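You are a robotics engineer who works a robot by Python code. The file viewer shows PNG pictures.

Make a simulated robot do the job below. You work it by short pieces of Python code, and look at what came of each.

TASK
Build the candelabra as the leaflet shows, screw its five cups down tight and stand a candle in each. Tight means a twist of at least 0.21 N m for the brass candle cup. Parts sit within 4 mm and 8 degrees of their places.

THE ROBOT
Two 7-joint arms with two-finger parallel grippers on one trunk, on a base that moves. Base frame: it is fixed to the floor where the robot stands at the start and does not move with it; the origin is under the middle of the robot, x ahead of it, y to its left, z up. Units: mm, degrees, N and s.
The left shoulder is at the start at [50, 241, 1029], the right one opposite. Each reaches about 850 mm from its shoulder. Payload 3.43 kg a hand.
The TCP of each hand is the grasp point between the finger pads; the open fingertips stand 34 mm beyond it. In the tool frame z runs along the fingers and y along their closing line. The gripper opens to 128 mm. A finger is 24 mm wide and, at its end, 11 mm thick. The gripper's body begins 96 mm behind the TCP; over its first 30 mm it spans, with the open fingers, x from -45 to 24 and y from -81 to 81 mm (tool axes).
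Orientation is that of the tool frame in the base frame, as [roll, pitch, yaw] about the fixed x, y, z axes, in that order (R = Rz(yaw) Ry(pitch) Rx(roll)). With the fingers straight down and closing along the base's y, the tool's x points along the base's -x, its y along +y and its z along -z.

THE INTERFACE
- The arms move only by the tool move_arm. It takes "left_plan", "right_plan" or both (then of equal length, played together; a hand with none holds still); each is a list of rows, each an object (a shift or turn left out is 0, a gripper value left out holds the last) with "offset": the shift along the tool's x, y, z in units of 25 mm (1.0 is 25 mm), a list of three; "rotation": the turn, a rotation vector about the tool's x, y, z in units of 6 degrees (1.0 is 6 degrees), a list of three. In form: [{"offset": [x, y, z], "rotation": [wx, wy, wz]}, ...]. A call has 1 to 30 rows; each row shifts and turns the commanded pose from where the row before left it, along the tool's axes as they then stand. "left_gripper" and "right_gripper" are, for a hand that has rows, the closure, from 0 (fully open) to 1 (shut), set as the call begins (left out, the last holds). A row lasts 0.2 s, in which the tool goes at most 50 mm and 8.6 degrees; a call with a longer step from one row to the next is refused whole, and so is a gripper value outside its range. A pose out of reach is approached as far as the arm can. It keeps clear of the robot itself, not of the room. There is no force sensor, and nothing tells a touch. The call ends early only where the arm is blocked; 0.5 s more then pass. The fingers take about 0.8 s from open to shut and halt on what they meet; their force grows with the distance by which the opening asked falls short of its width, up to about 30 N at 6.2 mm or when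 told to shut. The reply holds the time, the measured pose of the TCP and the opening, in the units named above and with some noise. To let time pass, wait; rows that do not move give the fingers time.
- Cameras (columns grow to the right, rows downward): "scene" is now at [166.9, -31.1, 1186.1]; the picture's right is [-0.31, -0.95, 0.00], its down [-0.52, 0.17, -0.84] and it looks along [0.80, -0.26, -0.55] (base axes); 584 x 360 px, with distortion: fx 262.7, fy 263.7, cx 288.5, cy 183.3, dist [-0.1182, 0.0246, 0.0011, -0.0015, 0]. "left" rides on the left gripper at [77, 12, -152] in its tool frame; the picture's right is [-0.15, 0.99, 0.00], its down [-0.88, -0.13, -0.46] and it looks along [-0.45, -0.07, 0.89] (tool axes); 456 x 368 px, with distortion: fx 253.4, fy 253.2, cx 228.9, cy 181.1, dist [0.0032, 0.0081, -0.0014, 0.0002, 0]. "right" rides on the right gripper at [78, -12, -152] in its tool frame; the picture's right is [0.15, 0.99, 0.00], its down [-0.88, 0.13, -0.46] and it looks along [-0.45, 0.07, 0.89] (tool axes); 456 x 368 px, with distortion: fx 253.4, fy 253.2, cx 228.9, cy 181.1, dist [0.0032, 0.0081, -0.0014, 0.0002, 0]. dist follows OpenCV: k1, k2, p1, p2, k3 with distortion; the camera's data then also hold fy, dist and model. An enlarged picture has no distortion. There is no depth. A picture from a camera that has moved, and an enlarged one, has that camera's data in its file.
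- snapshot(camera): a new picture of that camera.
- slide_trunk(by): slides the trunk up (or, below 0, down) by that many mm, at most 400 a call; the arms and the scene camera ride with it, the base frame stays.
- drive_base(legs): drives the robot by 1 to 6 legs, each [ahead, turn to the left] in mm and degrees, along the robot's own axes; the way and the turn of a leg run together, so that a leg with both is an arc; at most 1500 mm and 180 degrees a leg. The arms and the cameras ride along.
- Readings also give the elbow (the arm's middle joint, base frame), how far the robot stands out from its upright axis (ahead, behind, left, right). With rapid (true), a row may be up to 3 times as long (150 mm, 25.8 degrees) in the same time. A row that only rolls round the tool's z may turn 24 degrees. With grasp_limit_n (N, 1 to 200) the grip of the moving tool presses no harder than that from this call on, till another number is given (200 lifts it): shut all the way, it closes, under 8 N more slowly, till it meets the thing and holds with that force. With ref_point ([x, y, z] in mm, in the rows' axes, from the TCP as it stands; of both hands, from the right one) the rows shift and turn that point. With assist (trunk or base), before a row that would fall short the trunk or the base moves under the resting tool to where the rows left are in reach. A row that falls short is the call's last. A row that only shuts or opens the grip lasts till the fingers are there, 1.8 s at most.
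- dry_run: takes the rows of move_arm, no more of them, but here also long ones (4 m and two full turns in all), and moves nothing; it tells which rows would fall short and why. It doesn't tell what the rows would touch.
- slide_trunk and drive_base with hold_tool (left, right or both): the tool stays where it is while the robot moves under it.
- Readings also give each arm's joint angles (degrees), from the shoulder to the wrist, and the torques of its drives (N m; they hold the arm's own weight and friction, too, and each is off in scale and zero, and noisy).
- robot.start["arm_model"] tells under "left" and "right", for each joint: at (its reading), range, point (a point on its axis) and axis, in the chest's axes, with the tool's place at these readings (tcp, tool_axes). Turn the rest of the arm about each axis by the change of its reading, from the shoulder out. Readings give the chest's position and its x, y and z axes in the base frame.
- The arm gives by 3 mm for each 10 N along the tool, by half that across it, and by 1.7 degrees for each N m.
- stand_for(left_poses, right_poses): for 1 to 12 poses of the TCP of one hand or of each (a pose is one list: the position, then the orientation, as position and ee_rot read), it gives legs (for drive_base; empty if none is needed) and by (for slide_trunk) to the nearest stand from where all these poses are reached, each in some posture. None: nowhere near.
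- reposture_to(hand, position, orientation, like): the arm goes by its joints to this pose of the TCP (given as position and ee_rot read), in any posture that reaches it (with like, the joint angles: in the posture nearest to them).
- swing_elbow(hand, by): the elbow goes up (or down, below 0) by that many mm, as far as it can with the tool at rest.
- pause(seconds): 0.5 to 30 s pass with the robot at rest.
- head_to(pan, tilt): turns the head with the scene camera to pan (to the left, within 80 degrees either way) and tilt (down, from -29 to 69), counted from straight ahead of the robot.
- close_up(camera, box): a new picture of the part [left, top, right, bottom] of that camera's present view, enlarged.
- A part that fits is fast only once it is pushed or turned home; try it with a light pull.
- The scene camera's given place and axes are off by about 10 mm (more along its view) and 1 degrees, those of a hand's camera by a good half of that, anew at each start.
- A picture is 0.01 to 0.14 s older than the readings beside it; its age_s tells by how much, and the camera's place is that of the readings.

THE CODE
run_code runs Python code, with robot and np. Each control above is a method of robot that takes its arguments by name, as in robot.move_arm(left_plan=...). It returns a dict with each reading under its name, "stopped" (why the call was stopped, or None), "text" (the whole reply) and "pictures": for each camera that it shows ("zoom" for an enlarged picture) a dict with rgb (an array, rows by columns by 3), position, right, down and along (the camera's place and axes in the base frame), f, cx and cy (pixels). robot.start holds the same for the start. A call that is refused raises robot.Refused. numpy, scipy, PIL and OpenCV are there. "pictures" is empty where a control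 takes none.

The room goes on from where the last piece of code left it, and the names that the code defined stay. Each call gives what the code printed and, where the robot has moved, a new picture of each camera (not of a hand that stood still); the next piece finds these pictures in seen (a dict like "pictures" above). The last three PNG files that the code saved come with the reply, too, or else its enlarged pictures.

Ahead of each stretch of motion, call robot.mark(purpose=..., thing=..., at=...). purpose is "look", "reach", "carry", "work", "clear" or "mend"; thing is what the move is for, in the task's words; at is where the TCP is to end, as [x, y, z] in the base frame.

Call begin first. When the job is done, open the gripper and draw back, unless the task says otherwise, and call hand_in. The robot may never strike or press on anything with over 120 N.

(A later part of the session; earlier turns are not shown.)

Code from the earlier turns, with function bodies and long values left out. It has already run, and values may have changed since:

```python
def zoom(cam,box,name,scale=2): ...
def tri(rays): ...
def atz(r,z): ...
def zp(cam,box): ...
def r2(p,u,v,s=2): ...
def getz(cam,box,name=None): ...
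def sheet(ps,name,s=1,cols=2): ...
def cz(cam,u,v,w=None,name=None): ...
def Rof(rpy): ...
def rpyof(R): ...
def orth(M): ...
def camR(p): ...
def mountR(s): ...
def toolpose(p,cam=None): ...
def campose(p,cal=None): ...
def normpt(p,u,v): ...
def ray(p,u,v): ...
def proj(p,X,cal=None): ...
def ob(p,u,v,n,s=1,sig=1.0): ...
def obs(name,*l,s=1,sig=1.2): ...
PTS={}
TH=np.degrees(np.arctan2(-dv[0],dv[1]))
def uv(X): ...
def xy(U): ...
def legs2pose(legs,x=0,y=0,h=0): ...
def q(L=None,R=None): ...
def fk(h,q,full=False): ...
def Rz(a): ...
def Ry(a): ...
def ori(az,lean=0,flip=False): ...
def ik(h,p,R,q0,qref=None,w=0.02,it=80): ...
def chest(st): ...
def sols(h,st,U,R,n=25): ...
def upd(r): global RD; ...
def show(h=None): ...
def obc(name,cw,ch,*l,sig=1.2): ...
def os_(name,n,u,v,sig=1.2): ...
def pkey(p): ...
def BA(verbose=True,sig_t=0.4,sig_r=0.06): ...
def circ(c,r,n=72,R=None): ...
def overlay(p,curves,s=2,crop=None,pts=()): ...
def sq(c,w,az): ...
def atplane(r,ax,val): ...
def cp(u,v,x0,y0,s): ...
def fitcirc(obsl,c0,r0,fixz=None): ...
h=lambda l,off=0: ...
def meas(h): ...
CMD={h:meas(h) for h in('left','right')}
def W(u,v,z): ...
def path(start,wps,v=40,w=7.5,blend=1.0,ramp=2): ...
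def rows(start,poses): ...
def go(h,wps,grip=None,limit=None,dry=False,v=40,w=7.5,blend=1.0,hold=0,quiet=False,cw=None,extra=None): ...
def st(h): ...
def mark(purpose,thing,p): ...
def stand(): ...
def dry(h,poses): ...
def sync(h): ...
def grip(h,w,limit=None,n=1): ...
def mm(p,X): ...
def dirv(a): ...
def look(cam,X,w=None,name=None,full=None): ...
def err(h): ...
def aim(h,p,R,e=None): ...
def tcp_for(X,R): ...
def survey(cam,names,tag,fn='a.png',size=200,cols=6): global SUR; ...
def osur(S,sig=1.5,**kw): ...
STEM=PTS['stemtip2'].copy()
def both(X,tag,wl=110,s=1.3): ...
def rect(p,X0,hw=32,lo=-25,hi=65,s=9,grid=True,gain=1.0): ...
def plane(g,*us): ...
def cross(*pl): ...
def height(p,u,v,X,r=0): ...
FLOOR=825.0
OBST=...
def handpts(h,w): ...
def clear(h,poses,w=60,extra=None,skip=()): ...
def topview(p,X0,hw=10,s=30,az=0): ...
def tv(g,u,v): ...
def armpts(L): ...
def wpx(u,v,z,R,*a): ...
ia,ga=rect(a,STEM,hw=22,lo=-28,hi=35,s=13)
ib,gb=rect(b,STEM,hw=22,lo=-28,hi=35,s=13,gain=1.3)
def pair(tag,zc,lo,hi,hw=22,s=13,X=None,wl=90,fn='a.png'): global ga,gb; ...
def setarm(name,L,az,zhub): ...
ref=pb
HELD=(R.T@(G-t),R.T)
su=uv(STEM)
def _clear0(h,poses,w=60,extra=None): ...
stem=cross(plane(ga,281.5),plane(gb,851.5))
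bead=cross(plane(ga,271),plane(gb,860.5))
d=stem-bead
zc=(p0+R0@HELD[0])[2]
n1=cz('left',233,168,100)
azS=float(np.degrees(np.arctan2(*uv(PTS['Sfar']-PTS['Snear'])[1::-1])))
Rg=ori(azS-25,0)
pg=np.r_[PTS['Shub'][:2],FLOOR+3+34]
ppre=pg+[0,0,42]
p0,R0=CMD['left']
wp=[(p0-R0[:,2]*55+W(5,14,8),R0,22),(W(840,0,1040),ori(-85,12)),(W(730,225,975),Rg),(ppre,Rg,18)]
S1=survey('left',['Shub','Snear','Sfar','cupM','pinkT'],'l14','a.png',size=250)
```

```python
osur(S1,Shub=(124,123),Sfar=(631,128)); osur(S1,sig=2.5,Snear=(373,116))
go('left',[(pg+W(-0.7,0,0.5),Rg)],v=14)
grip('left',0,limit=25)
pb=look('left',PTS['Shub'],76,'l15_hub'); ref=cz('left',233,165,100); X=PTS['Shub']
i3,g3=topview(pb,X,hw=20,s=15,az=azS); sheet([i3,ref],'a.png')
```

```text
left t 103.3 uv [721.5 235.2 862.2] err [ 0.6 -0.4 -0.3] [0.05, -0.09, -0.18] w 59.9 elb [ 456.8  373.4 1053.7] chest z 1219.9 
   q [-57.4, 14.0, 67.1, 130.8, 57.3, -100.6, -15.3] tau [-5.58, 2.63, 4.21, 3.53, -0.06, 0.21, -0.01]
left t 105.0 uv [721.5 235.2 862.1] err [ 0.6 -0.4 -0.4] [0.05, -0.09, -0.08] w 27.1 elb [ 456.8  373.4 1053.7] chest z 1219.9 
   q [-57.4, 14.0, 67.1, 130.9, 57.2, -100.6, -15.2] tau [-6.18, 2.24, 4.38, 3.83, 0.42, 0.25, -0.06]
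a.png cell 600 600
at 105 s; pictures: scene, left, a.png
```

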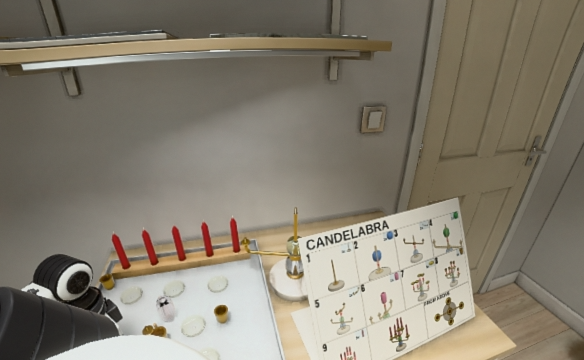

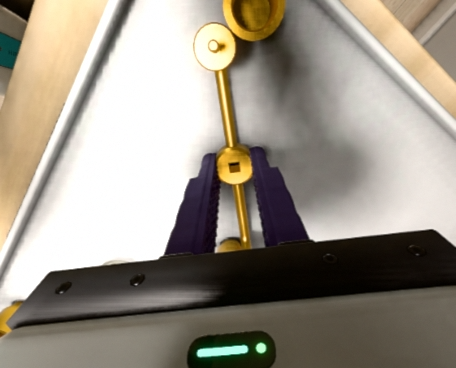

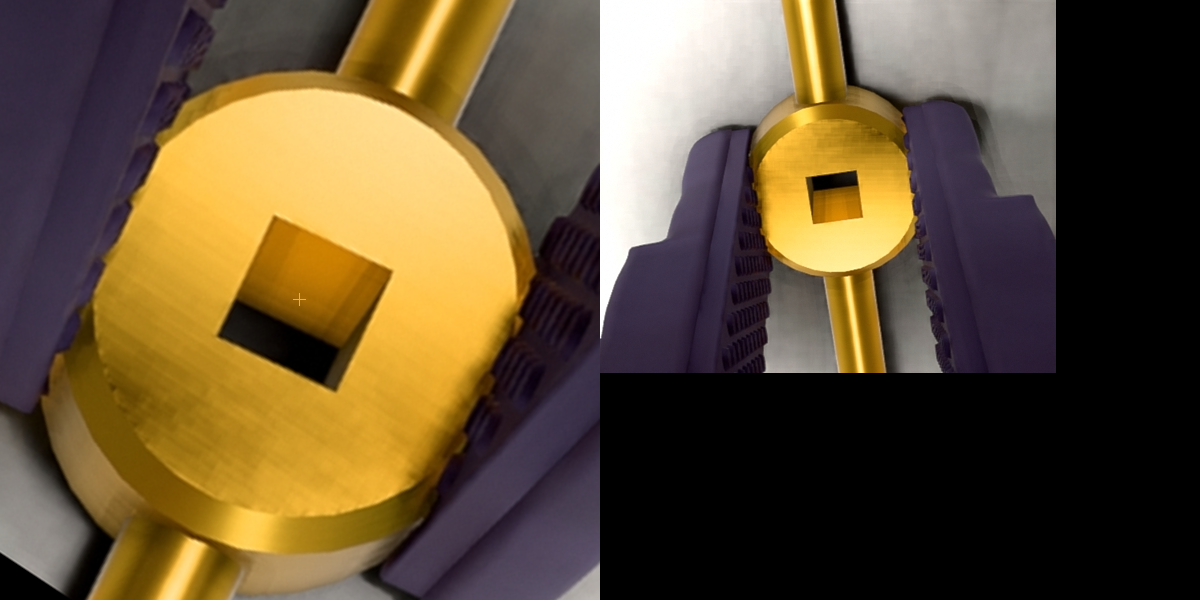

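```python
p=look('scene',PTS['cupM']-[0,0,10],None,'s15_cupM'); q=look('left',PTS['cupFL'],150,'l15_cupFL')
sheet([overlay(p,[circ(PTS['cupM'],16.2)],2),overlay(q,[circ(PTS['cupFL'],16.2)],1)],'a.png')
```

```text
a.png cell 1168 718
at 105 s; pictures: none, as the robot has not moved
```

View /workdir/runs/start0/a.png

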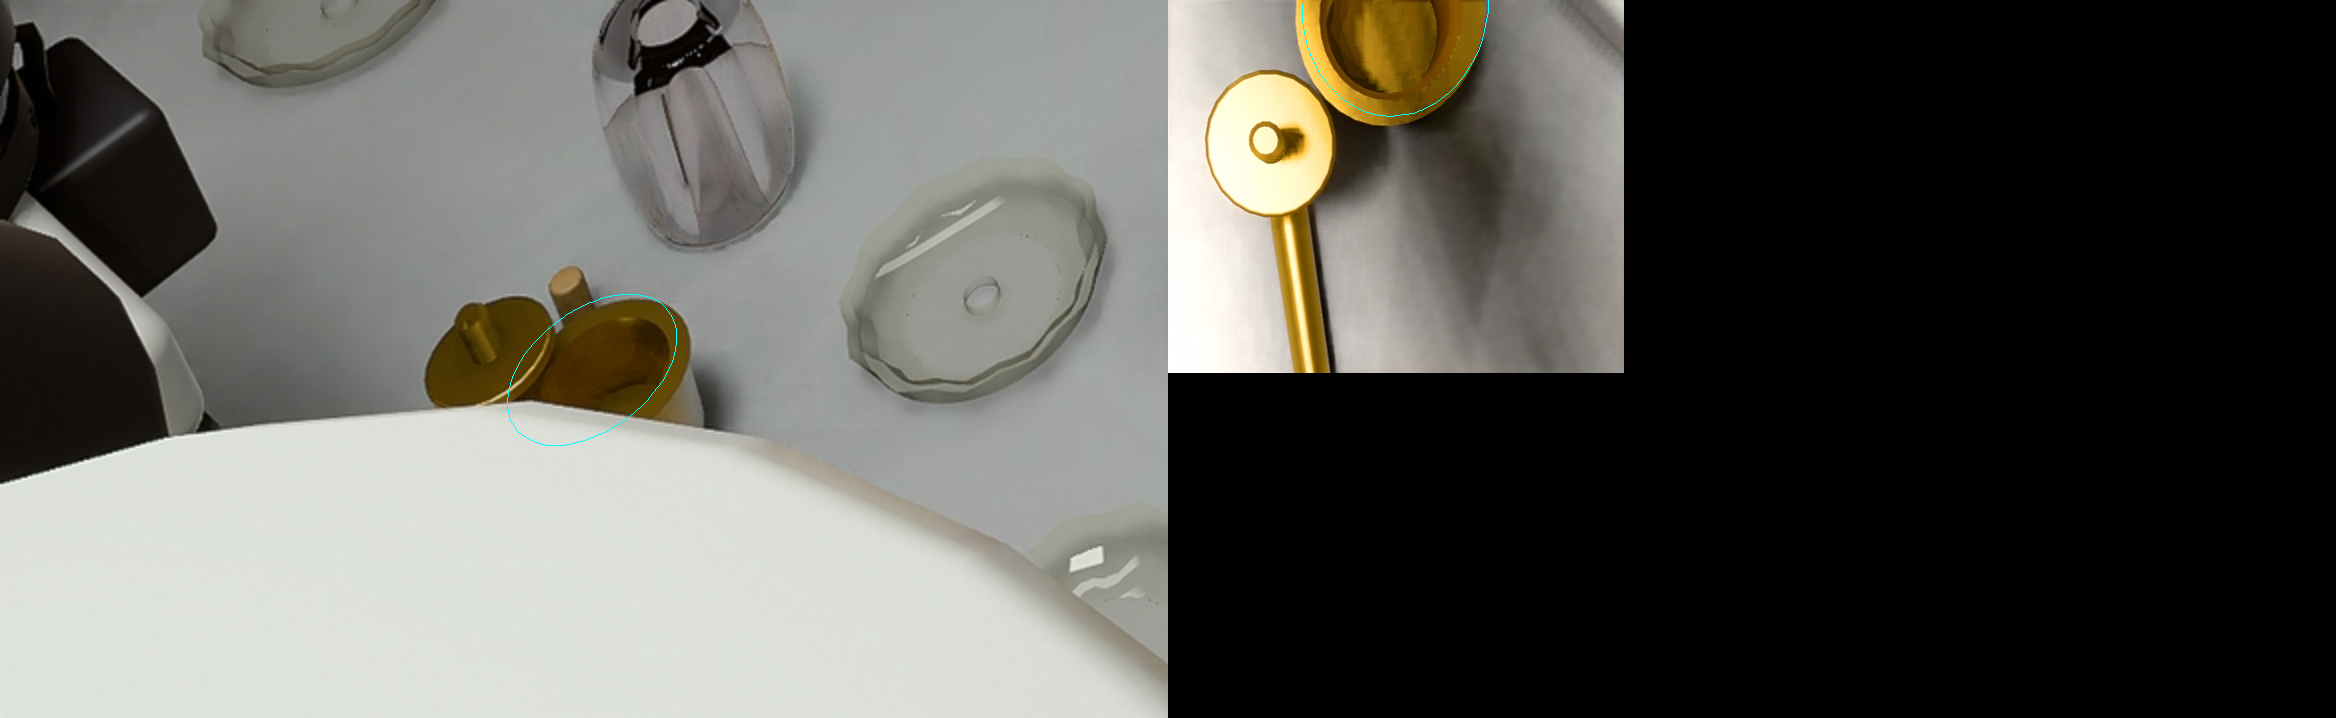

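```python
Xh=tv(g3,306,303); tc,Rc=toolpose(pb); HELD=(Rc.T@(Xh-tc),Rc.T); print(HELD[0])
ex=HELD[0]+(armpts(82.3)@Rz(azS-25.2+TH).T)@Rc
for k in ('Snear','Sfar'): del OBST[k]
Rpl=ori(-20+0.2,0); p0,R0=CMD['left']; su=uv(STEM)
wp=[(p0+[0,0,7],Rz(5)@R0,6),(p0+[0,0,60],Rz(8)@R0,25),wpx(830,20,1065,ori(-26,0)),wpx(su[0]-3,su[1]+25,1090,Rpl),wpx(su[0],su[1],1089,Rpl,14),wpx(su[0],su[1],1082,Rpl,4)]
go('left',wp,dry=True,extra=ex)
print(dry('left',path(CMD['left'],wp)[::2]+[wpx(su[0],su[1],984,Rpl)]))
```

```text
[ 1.7 -0.1 21.5]
21 rows {'cupM': (-2, 0.0), 'shelf': (2, 16.0), 'floor': (3, 0.0), 'stem': (5, 20.0), 'cupFL': (5, 0.0), 'pink': (29, 4.5), 'peg1': (29, 1.5)}
every row is in reach
every row is in reach
at 105 s; pictures: scene
```

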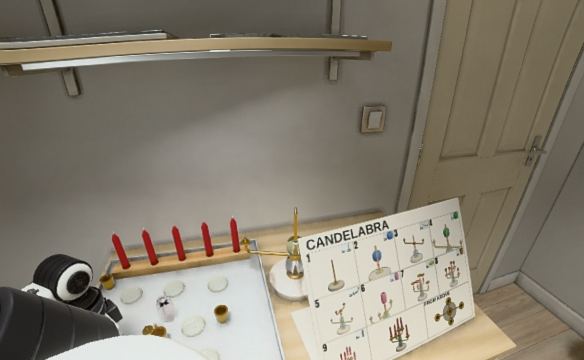

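```python
_hp=handpts
def handpts(h,w):
    P=_hp(h,w); P=P[P[:,2]>-230]
    return np.r_[P,[[r*np.cos(a),r*np.sin(a),z] for a in np.arange(16)*np.pi/8 for r,z in((44,-236),(42,-255),(36,-268))],[[0,0,-270]]]
wp=wp[:3]+[wpx(su[0]-5,su[1]+25,1086.5,Rpl),wpx(su[0],su[1],1086,Rpl,14),wpx(su[0],su[1],1081,Rpl,4)]
print(clear('left',path(CMD['left'],wp),27))
mark('carry','short arm',wpx(su[0],su[1],984,Rpl)[0])
go('left',wp,v=36)
pair('h12',0,-75,35,hw=22,s=8,wl=90)
sheet([ref,cz('left',233,165,100),look('scene',STEM+[0,0,-40],130,'h12_wide')],'b.png',1,3)
```

```text
{'floor': (5, 0.0), 'stem': (9, 20.0), 'shelf': (12, 16.0)}
left t 110.1 uv [ 883.2 -179.3 1102.2] err [-0.9  2.  -0.3] [0.08, -0.06, -0.09] w 25.9 elb [ 781.2  102.  1324. ] chest z 1219.1 
   q [-50.0, 121.9, 51.3, 76.9, 110.0, -91.6, 54.2] tau [19.27, 4.89, 6.93, -1.64, 0.06, 0.18, -0.01]
a.png cell 352 880
b.png cell 584 373
at 110 s; pictures: scene, left, a.png, b.png
```

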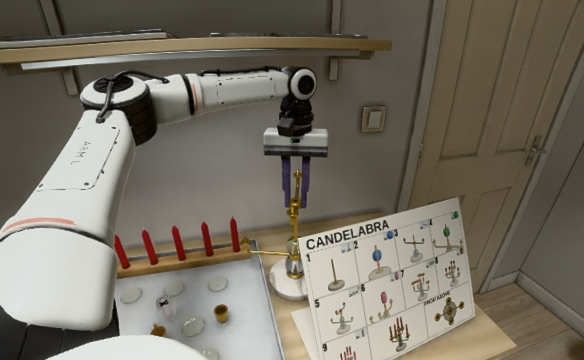

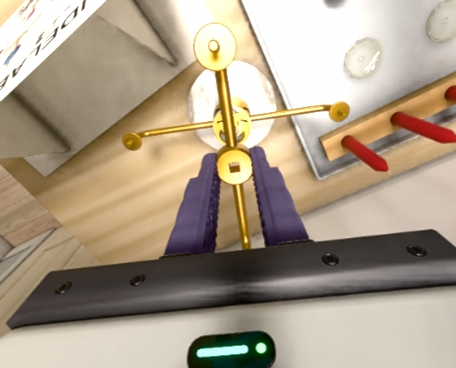

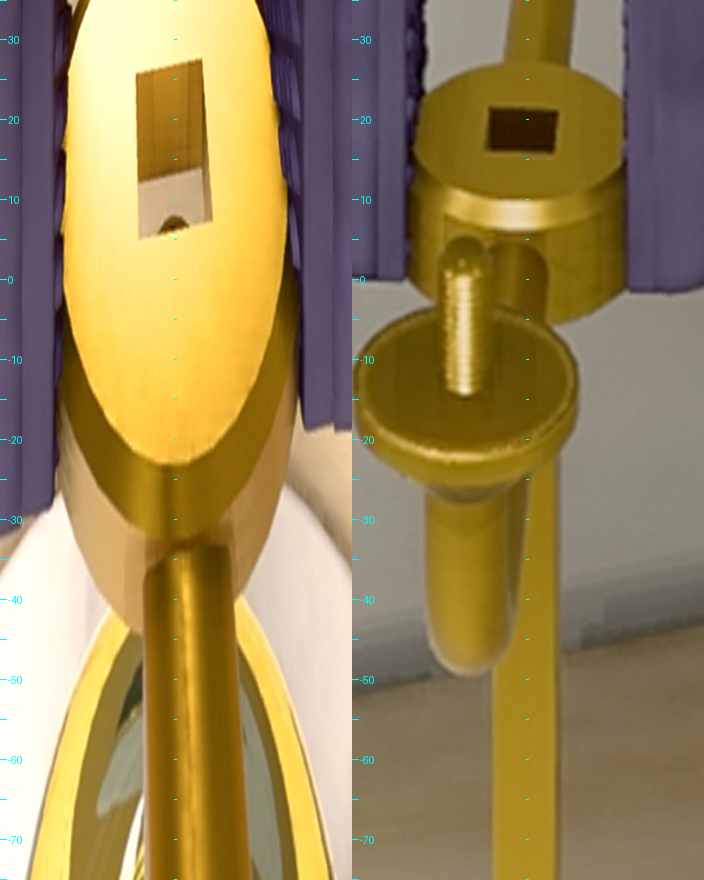

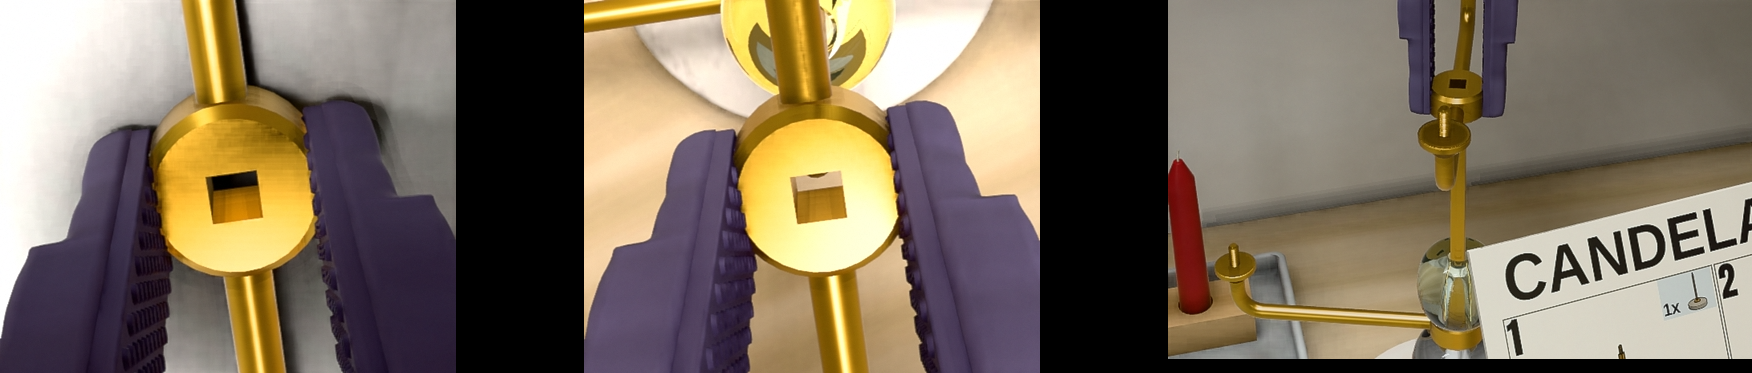

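```python
d=(gb['d']*2.0+gb['e']*0.4)[:2]
p0,R0=CMD['left']
go('left',[(p0+np.r_[d,-2.5],R0),(p0+np.r_[d,-14],R0)],v=4)
pair('h13',0,-25,25,hw=16,s=16,wl=76)
t,R=sync('left'); print('hub by reading',uv(t+R@HELD[0]))
```

```text
left t 111.5 uv [ 885.4 -182.3 1087.7] err [-0.4 -0.1 -0.8] [0.14, 0.02, -0.09] w 25.9 elb [ 785.2   99.3 1316.2] chest z 1219.1 
   q [-51.5, 121.8, 50.8, 76.9, 109.8, -89.6, 54.0] tau [18.18, 4.44, 6.87, -1.95, -0.17, 0.17, -0.05]
a.png cell 512 800
hub by reading [ 884.2 -182.  1066.2]
at 112 s; pictures: scene, left, a.png
```

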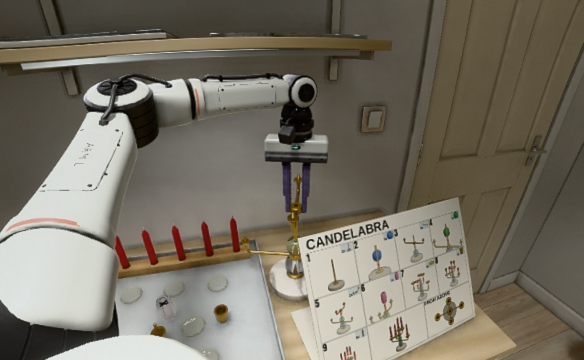

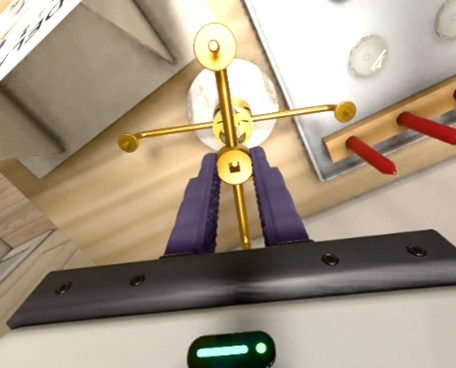

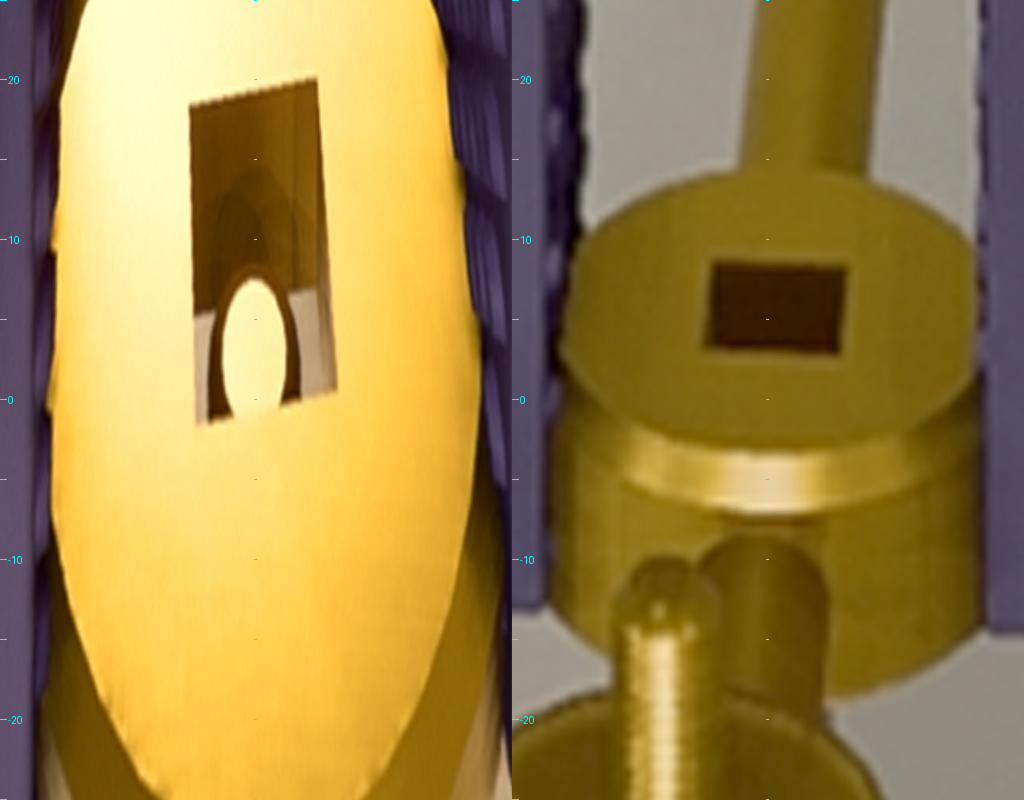

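```python
d=(gb['d']*-0.7+gb['e']*-0.45)[:2]
p0,R0=CMD['left']
go('left',[(p0+np.r_[d,-2.2],R0)],v=2)
pair('h14',0,-25,25,hw=16,s=16,wl=76)
```

```text
left t 112.6 uv [ 885.8 -182.1 1084.3] err [ 0.5 -0.5 -2. ] [0.08, -0.06, -0.09] w 25.9 elb [ 783.9  102.2 1317.2] chest z 1219.1 
   q [-51.7, 121.8, 50.7, 77.1, 109.7, -89.3, 54.0] tau [18.57, 4.13, 6.75, -1.63, -0.16, 0.26, -0.02]
a.png cell 512 800
at 113 s; pictures: scene, a.png
```

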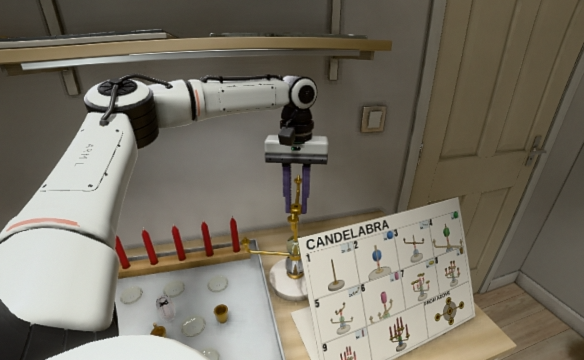

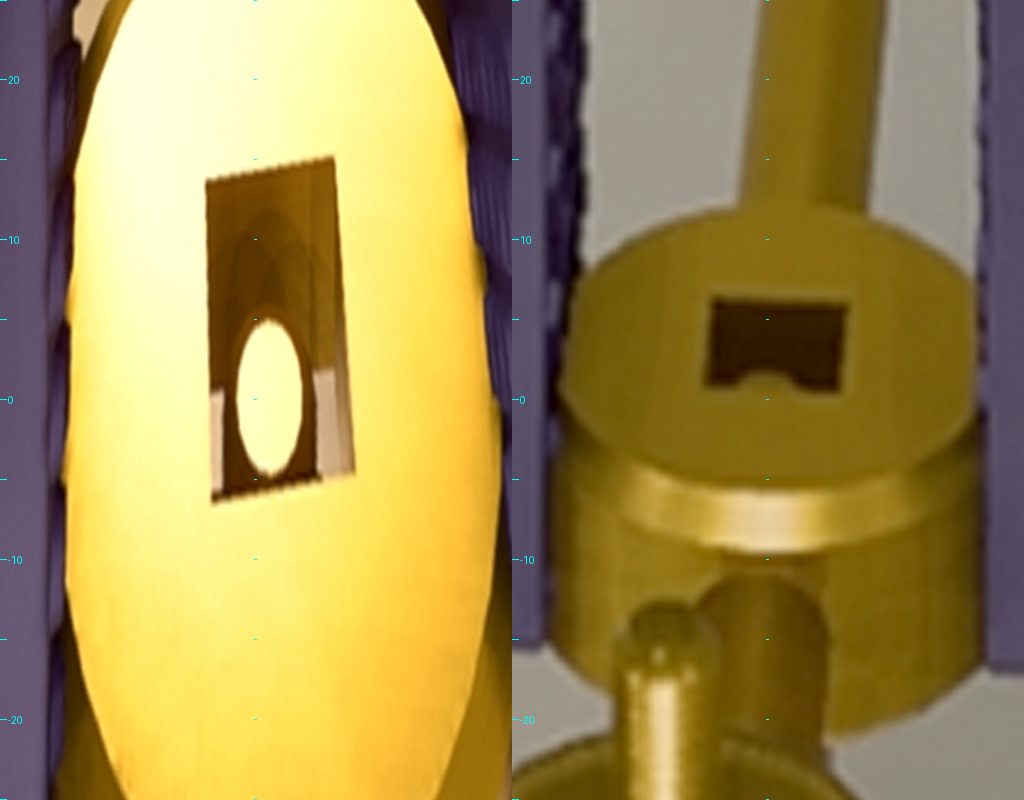

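```python
d=(gb['d']*-1.1+gb['e']*-0.6)[:2]
p0,R0=CMD['left']
go('left',[(p0+np.r_[d*.6,-1.0],R0),(p0+np.r_[d,-3],R0)],v=1)
pair('h15',0,-25,25,hw=16,s=16,wl=76)
```

```text
left t 113.9 uv [ 884.2 -181.  1083.9] err [-0.3 -0.3  0.6] [0.08, -0.06, -0.09] w 25.9 elb [ 783.2  103.8 1317.3] chest z 1219.1 
   q [-51.5, 121.4, 50.5, 77.8, 109.5, -89.1, 54.4] tau [18.81, 4.17, 7.03, -1.65, 0.12, 0.08, -0.05]
a.png cell 512 800
at 114 s; pictures: scene, a.png
```

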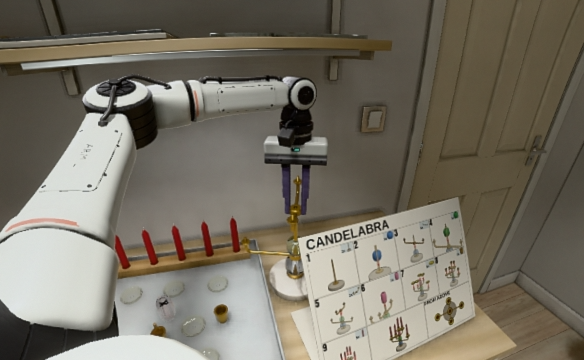

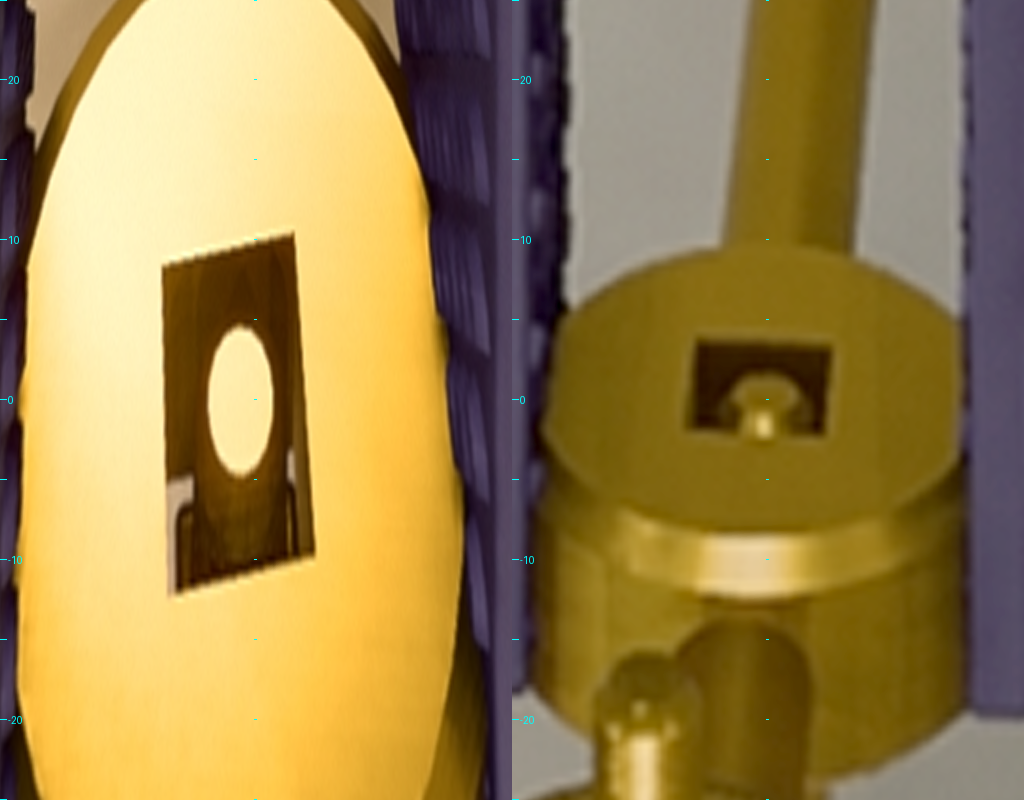

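```python
d=(gb['d']*0.2+gb['e']*0.2)[:2]
p0,R0=CMD['left']
go('left',[(p0+np.r_[d,-5],R0)],v=2)
pair('h16',0,-25,25,hw=16,s=12,wl=76)
```

```text
left t 115.2 uv [ 884.6 -180.6 1077.8] err [-0.   0.4 -0.5] [0.22, -0.03, -0.29] w 25.9 elb [ 785.8  101.  1317.4] chest z 1219.1 
   q [-52.1, 121.4, 50.3, 77.7, 109.6, -88.5, 54.1] tau [17.76, 4.25, 6.5, -2.14, -0.74, 0.6, -0.03]
a.png cell 384 600
at 115 s; pictures: scene, left, a.png
```

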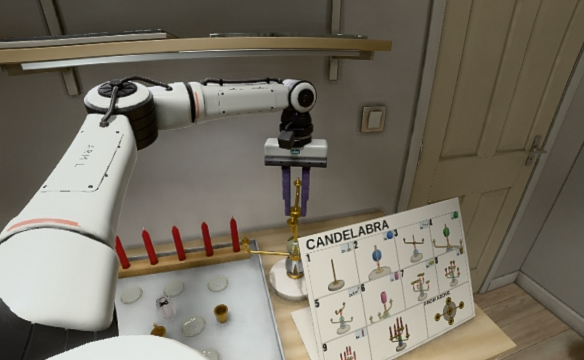

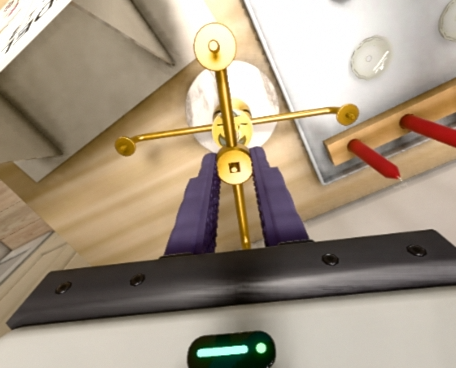

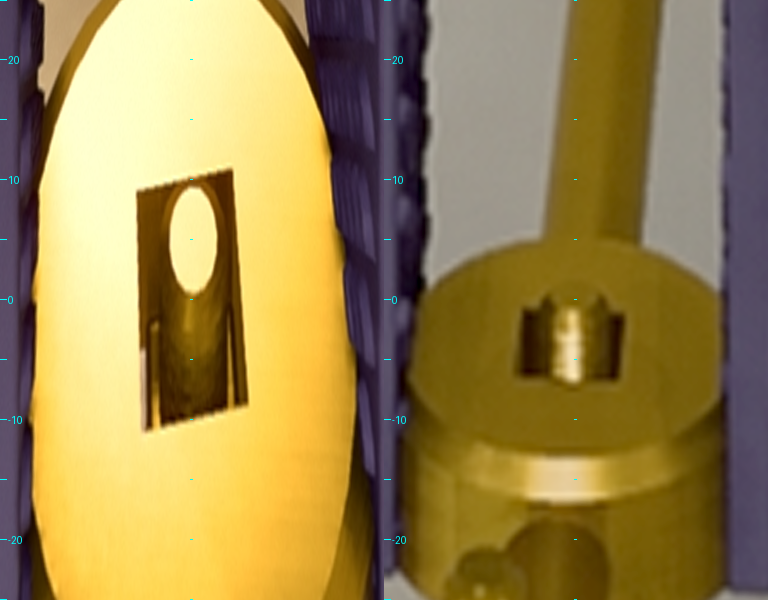

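```python
d=(gb['e']*0.4)[:2]
p0,R0=CMD['left']
go('left',[(p0+np.r_[d,-12],R0,5),(p0+np.r_[d,-67],R0),(p0+np.r_[d,-73.5],R0,3.5)],v=12)
n1=cz('left',233,165,100)
mark('clear','short arm',p0+[0,0,10])
grip('left',50)
sheet([ref,n1,cz('left',233,165,100)],'a.png',1,3)
sheet([look('scene',STEM+[0,0,-100],140,'h17_wide')],'b.png',1.7,1)
```

```text
left t 117.7 uv [ 884.4 -181.1 1007.3] err [-0.1  0.2  2.5] [0.08, -0.06, -0.19] w 25.9 elb [ 788.4   95.  1311.5] chest z 1220.1 
   q [-54.2, 122.5, 39.7, 80.7, 111.8, -75.4, 54.1] tau [15.7, 3.99, 5.29, -1.78, 0.06, 0.04, -0.04]
left t 118.3 uv [ 885.7 -180.2 1004.8] err [1.2 1.2 0. ] [0.08, -0.06, -0.19] w 49.7 elb [ 789.9   97.2 1309. ] chest z 1220.0 
   q [-54.2, 122.3, 39.6, 80.9, 111.7, -75.2, 54.2] tau [16.89, 4.6, 5.91, -1.55, 0.08, 0.25, -0.01]
a.png cell 456 373
b.png cell 992 610
at 118 s; pictures: scene, left, a.png, b.png
```

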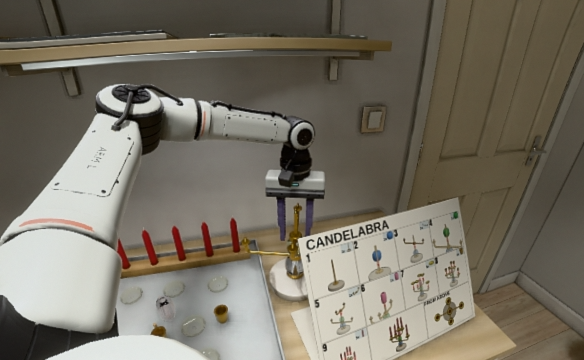

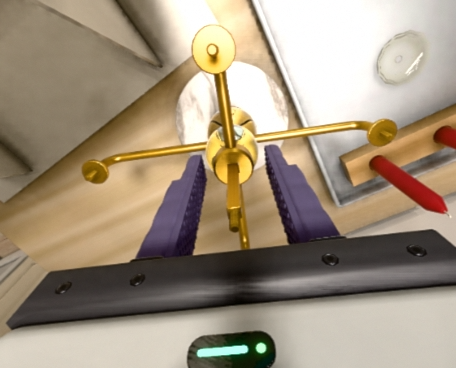

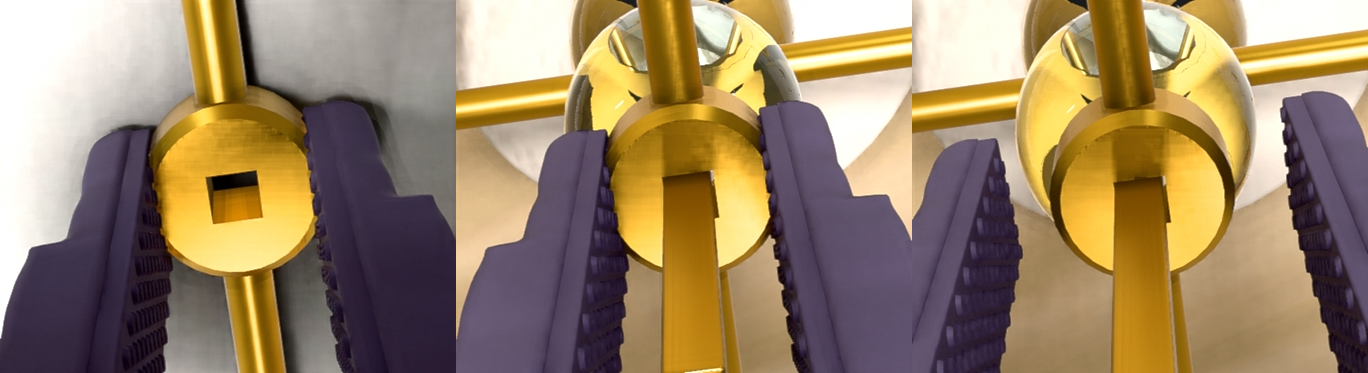

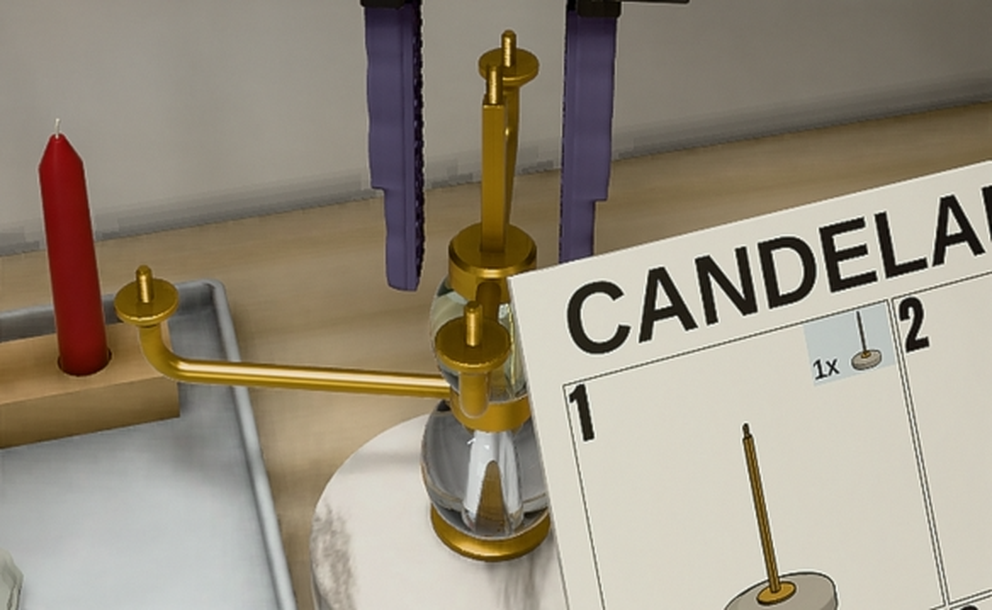

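```python
setarm('S',82.3,-20,985.5)
PK=np.r_[PTS['pinkT'][:2],856]
Rg=ori(-105,22); pg=PK-Rg[:,2]*20; ppre=pg-Rg[:,2]*58
p0,R0=CMD['left']
wp=[(p0+[0,0,99],R0,30),(W(872,-110,1100),ori(-35,5)),(W(850,130,1010),ori(-95,20)),(ppre,Rg,18)]
go('left',wp,dry=True,cw=54); print(clear('left',[(pg,Rg)],54))
mark('reach','pink bead',pg)
go('left',wp,grip=54,v=38)
p=look('left',PK,110,'l18_pink'); sheet([overlay(p,[circ(PK,18.3),circ(PTS['pinkT'],6.5)],2)],'b.png',1,1)
```

```text
21 rows {'stem': (5, 4.0), 'green': (10, 0.0), 'pink': (15, 20.0), 'shelf': (17, 4.5), 'S5': (21, 0.0), 'S6': (21, 0.0), 'S7': (21, 0.0), 'S8': (22, 0.0), 'S4': (24, 0.0), 'S9': (28, 0.0), 'S3': (32, 0.0)}
every row is in reach
{'pink': (8, 0.0), 'cupM': (9, 0.0), 'peg1': (11, 0.0), 'floor': (14, 0.0), 'peg2': (26, 0.0)}
left t 123.1 uv [848.4 180.9 927.4] err [ 0.4  1.  -0.9] [-0.13, -0.03, 0.15] w 53.5 elb [ 597.5  360.3 1066.2] chest z 1219.6 
   q [-50.0, 39.3, 75.0, 101.0, 84.3, -102.7, -76.8] tau [-1.77, 5.67, 5.5, 3.19, 0.46, 0.34, 0.0]
b.png cell 912 746
at 123 s; pictures: scene, left, b.png
```

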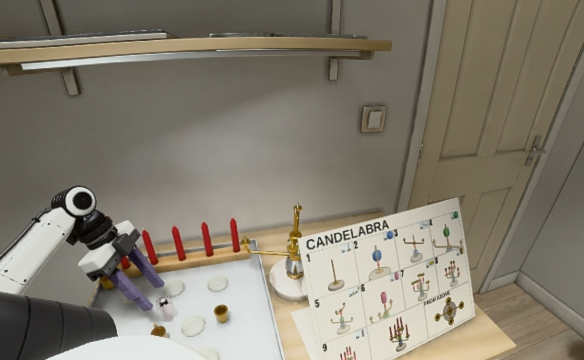

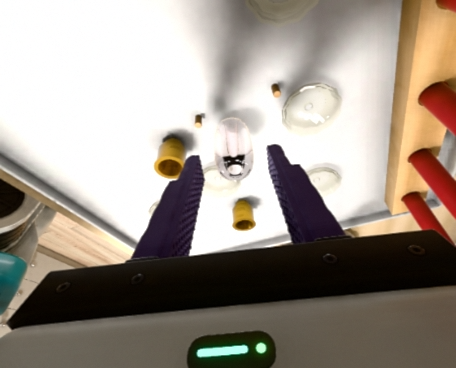

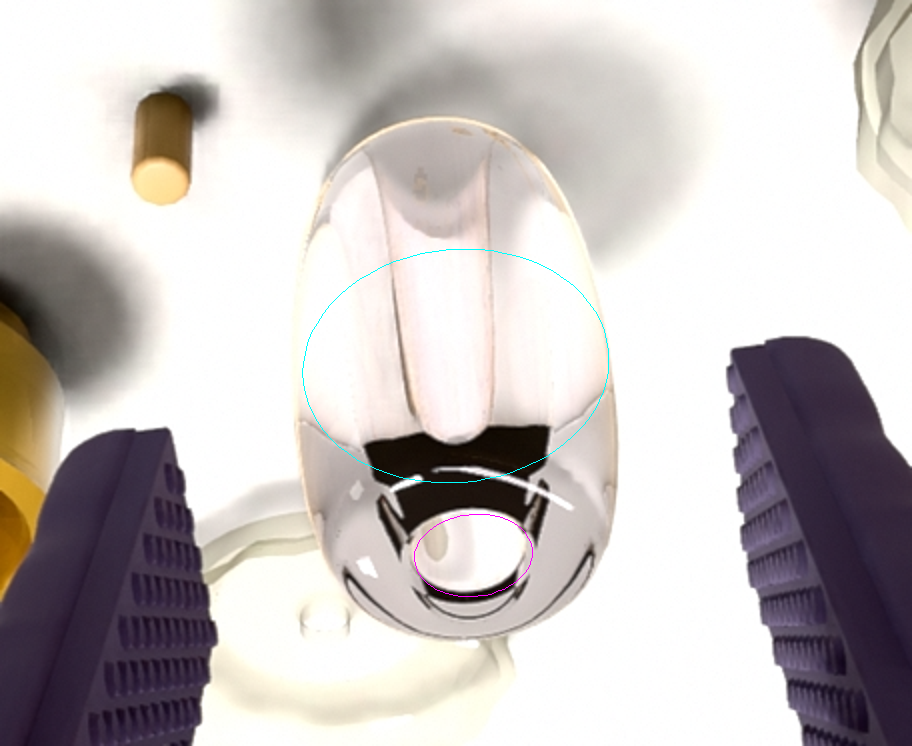

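```python
PK=PK+W(-0.3,0,0); pg=PK-Rg[:,2]*20
go('left',[(pg,Rg)],v=17)
pa=cz('left',233,168,110)
grip('left',0,limit=10)
pb=cz('left',233,168,110); ref=pb
t,R=sync('left'); HELD=(R.T@(PK-t),R.T); HELD[0][1]=0; print(HELD[0])
del OBST['pink']; STEM[:2]=W(883,-181,0)[:2]; su=uv(STEM)
Rpl=ori(-108,22); p0,R0=CMD['left']
ex=HELD[0]+np.r_[circ([0,0,-31],12,8),circ([0,0,0],19,8)]@R
wp=[(p0+[0,0,70],R0,28),wpx(862,10,1075,ori(-107,22)),wpx(su[0],su[1]+32,1100.5,Rpl),wpx(su[0],su[1],1100,Rpl,12),wpx(su[0],su[1],1095.5,Rpl,4)]
c=clear('left',path(CMD['left'],wp),37,ex); print(c,dry('left',path(CMD['left'],wp)))
sheet([pa,pb],'b.png')
```

```text
left t 124.7 uv [843.4 159.8 873.4] err [ 1.3  0.9 -1.1] [-0.0, -0.0, 0.21] w 53.5 elb [ 587.4  354.8 1051.7] chest z 1219.6 
   q [-46.8, 36.8, 65.6, 100.8, 79.6, -95.8, -77.6] tau [-1.56, 6.45, 5.68, 3.23, 0.61, 0.27, -0.05]
left t 126.5 uv [843.3 159.8 873.5] err [ 1.2  0.9 -1. ] [-0.0, -0.0, 0.11] w 37.6 elb [ 587.4  354.8 1051.7] chest z 1219.6 
   q [-46.9, 36.8, 65.6, 100.8, 79.6, -95.7, -77.6] tau [-2.15, 5.68, 5.66, 3.44, 0.59, 0.31, -0.03]
[-2.   0.  19.9]
{'stem': (5, 14.5), 'shelf': (7, 13.0), 'floor': (7, 0.0), 'peg1': (12, 0.0), 'cupM': (17, 0.0), 'peg2': (30, 0.0)} every row is in reach
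b.png cell 456 373
at 127 s; pictures: scene, left, b.png
```

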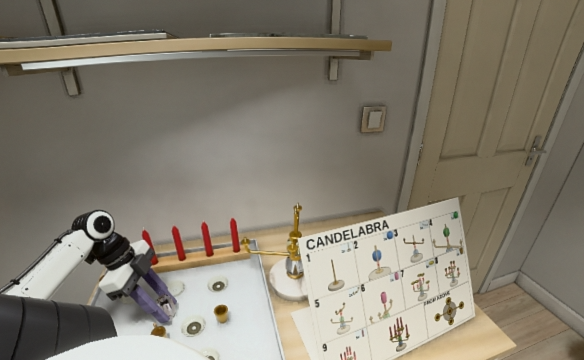

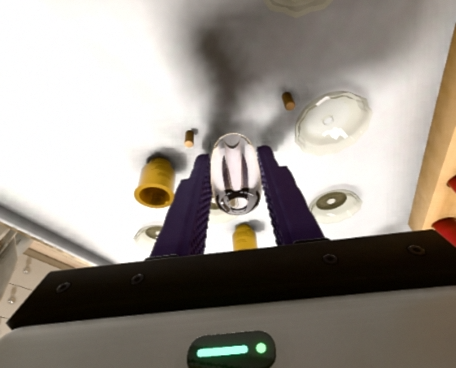

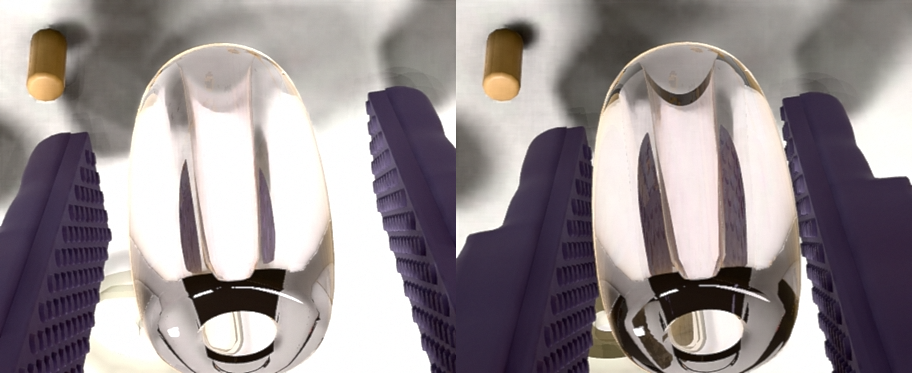

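```python
Rpl=ori(-82,22)
wp=[(p0+[0,0,70],R0,28),wpx(862,10,1075,ori(-92,22)),wpx(su[0]-3,su[1]+32,1101.5,Rpl),wpx(su[0],su[1],1101,Rpl,12),wpx(su[0],su[1],1095.5,Rpl,4)]
c=clear('left',path(CMD['left'],wp),37,ex); print(c,dry('left',path(CMD['left'],wp)))
mark('carry','pink bead',wpx(su[0],su[1],1017,Rpl)[0])
go('left',wp,v=36)
pair('h19',22,-30,70,hw=26,s=8,wl=130)
```

```text
{'stem': (6, 17.0), 'floor': (7, 0.0), 'shelf': (10, 13.0), 'peg1': (12, 0.0), 'cupM': (17, 0.0), 'peg2': (31, 0.0)} every row is in reach
left t 130.6 uv [ 882.9 -169.9 1112.1] err [ 1.2  1.9 -1.1] [-0.01, -0.09, 0.15] w 37.6 elb [ 785.5  198.2 1264.9] chest z 1220.2 
   q [-44.8, 101.0, 58.2, 95.3, 100.9, -79.9, -4.9] tau [13.35, 5.72, 7.68, -0.33, 0.05, 0.8, -0.01]
a.png cell 416 800
at 131 s; pictures: scene, left, a.png
```

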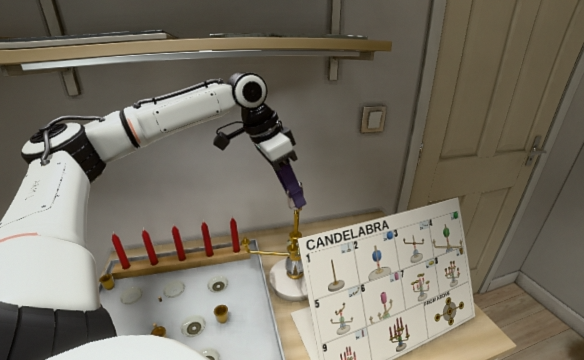

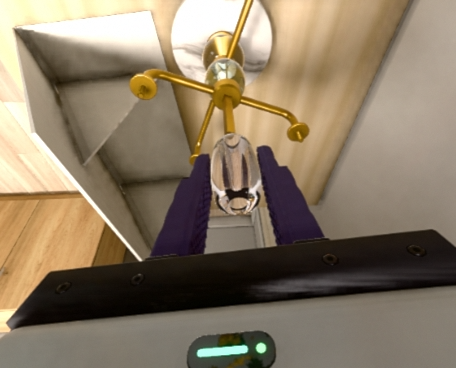

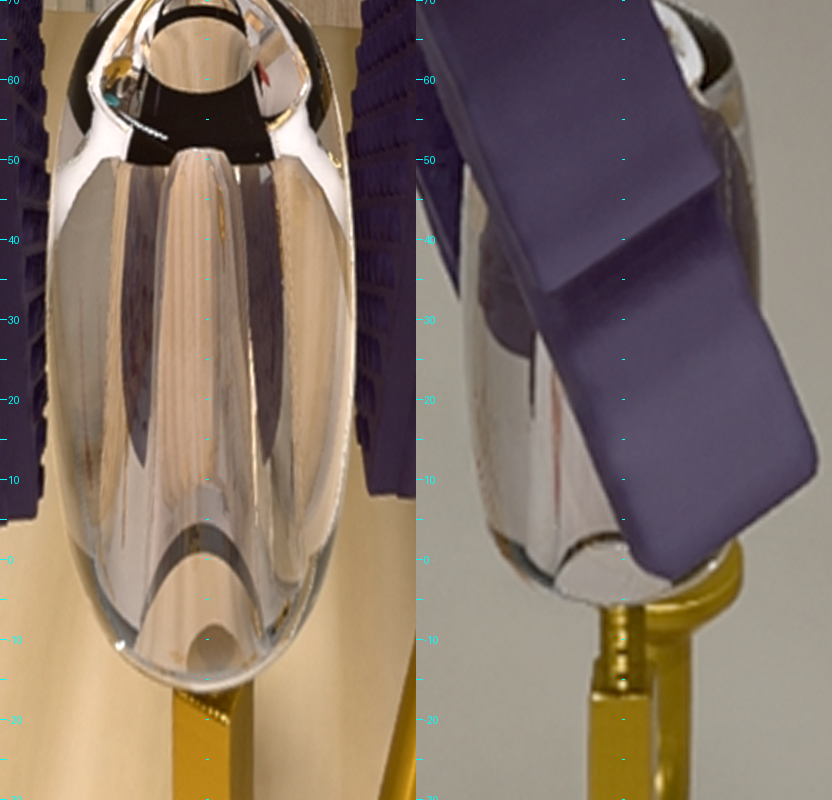

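```python
stem=cross(plane(ga,212.5),plane(gb,622.5)); bead=cross(plane(ga,202),plane(gb,611)); d=stem-bead; print(uv(np.r_[stem,0]),uv(np.r_[d,0]))
p0,R0=CMD['left']
go('left',[(p0+np.r_[d*.9,-2],R0),(p0+np.r_[d*.9,-12],R0)],v=4)
pair('h20',10,-40,60,hw=26,s=8,wl=130)
```

```text
[ 882.3 -180.7    0. ] [-1.2 -1.1  0. ]
left t 132.0 uv [ 881.  -171.1 1100.5] err [ 0.4  1.8 -0.7] [-0.01, -0.09, 0.25] w 37.6 elb [ 786.   197.3 1263.7] chest z 1220.2 
   q [-45.6, 100.5, 57.3, 96.3, 100.3, -78.2, -4.5] tau [13.16, 5.69, 7.8, -0.25, 0.1, 0.76, -0.01]
a.png cell 416 800
at 132 s; pictures: scene, left, a.png
```

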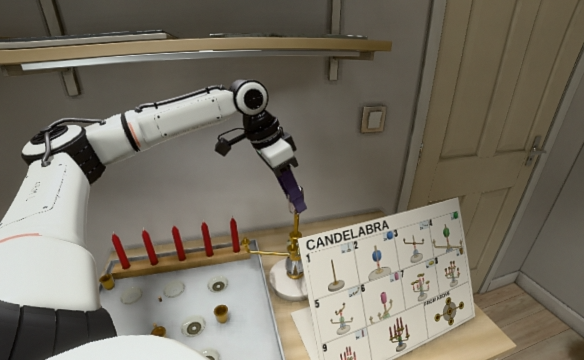

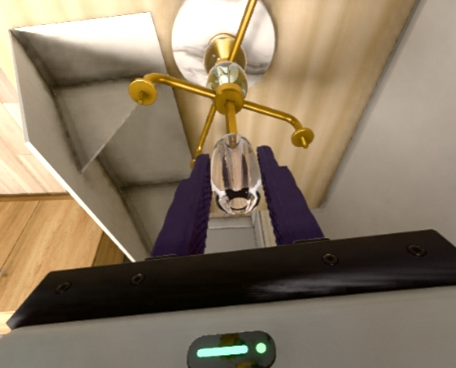

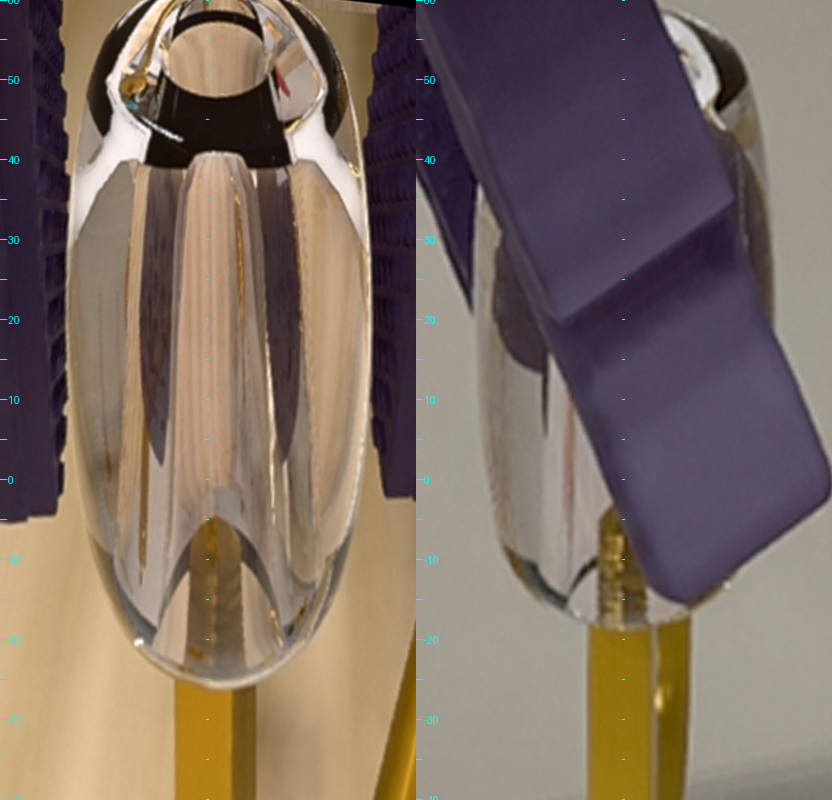

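```python
stem=cross(plane(ga,215.5),plane(gb,622)); bead=cross(plane(ga,219.5),plane(gb,625)); d=stem-bead; print(uv(np.r_[d,0]))
p0,R0=CMD['left']; r0=cz('left',233,168,110)
go('left',[(p0+np.r_[d*.6,-11],R0)],v=4)
r1=cz('left',233,168,110); sheet([r0,r1],'a.png',1.2); print('centre z',(CMD['left'][0]+R0@HELD[0])[2])
```

```text
[0.5 0.3 0. ]
left t 133.4 uv [ 880.3 -171.7 1089.5] err [-0.6  1.  -0.7] [-0.01, -0.09, 0.25] w 37.6 elb [ 785.8  199.1 1256.4] chest z 1220.2 
   q [-46.2, 100.0, 56.4, 97.1, 99.7, -76.7, -4.4] tau [13.69, 5.55, 7.81, -0.08, 0.28, 0.73, -0.03]
a.png cell 547 447
centre z 1072.5
at 133 s; pictures: scene, left, a.png
```

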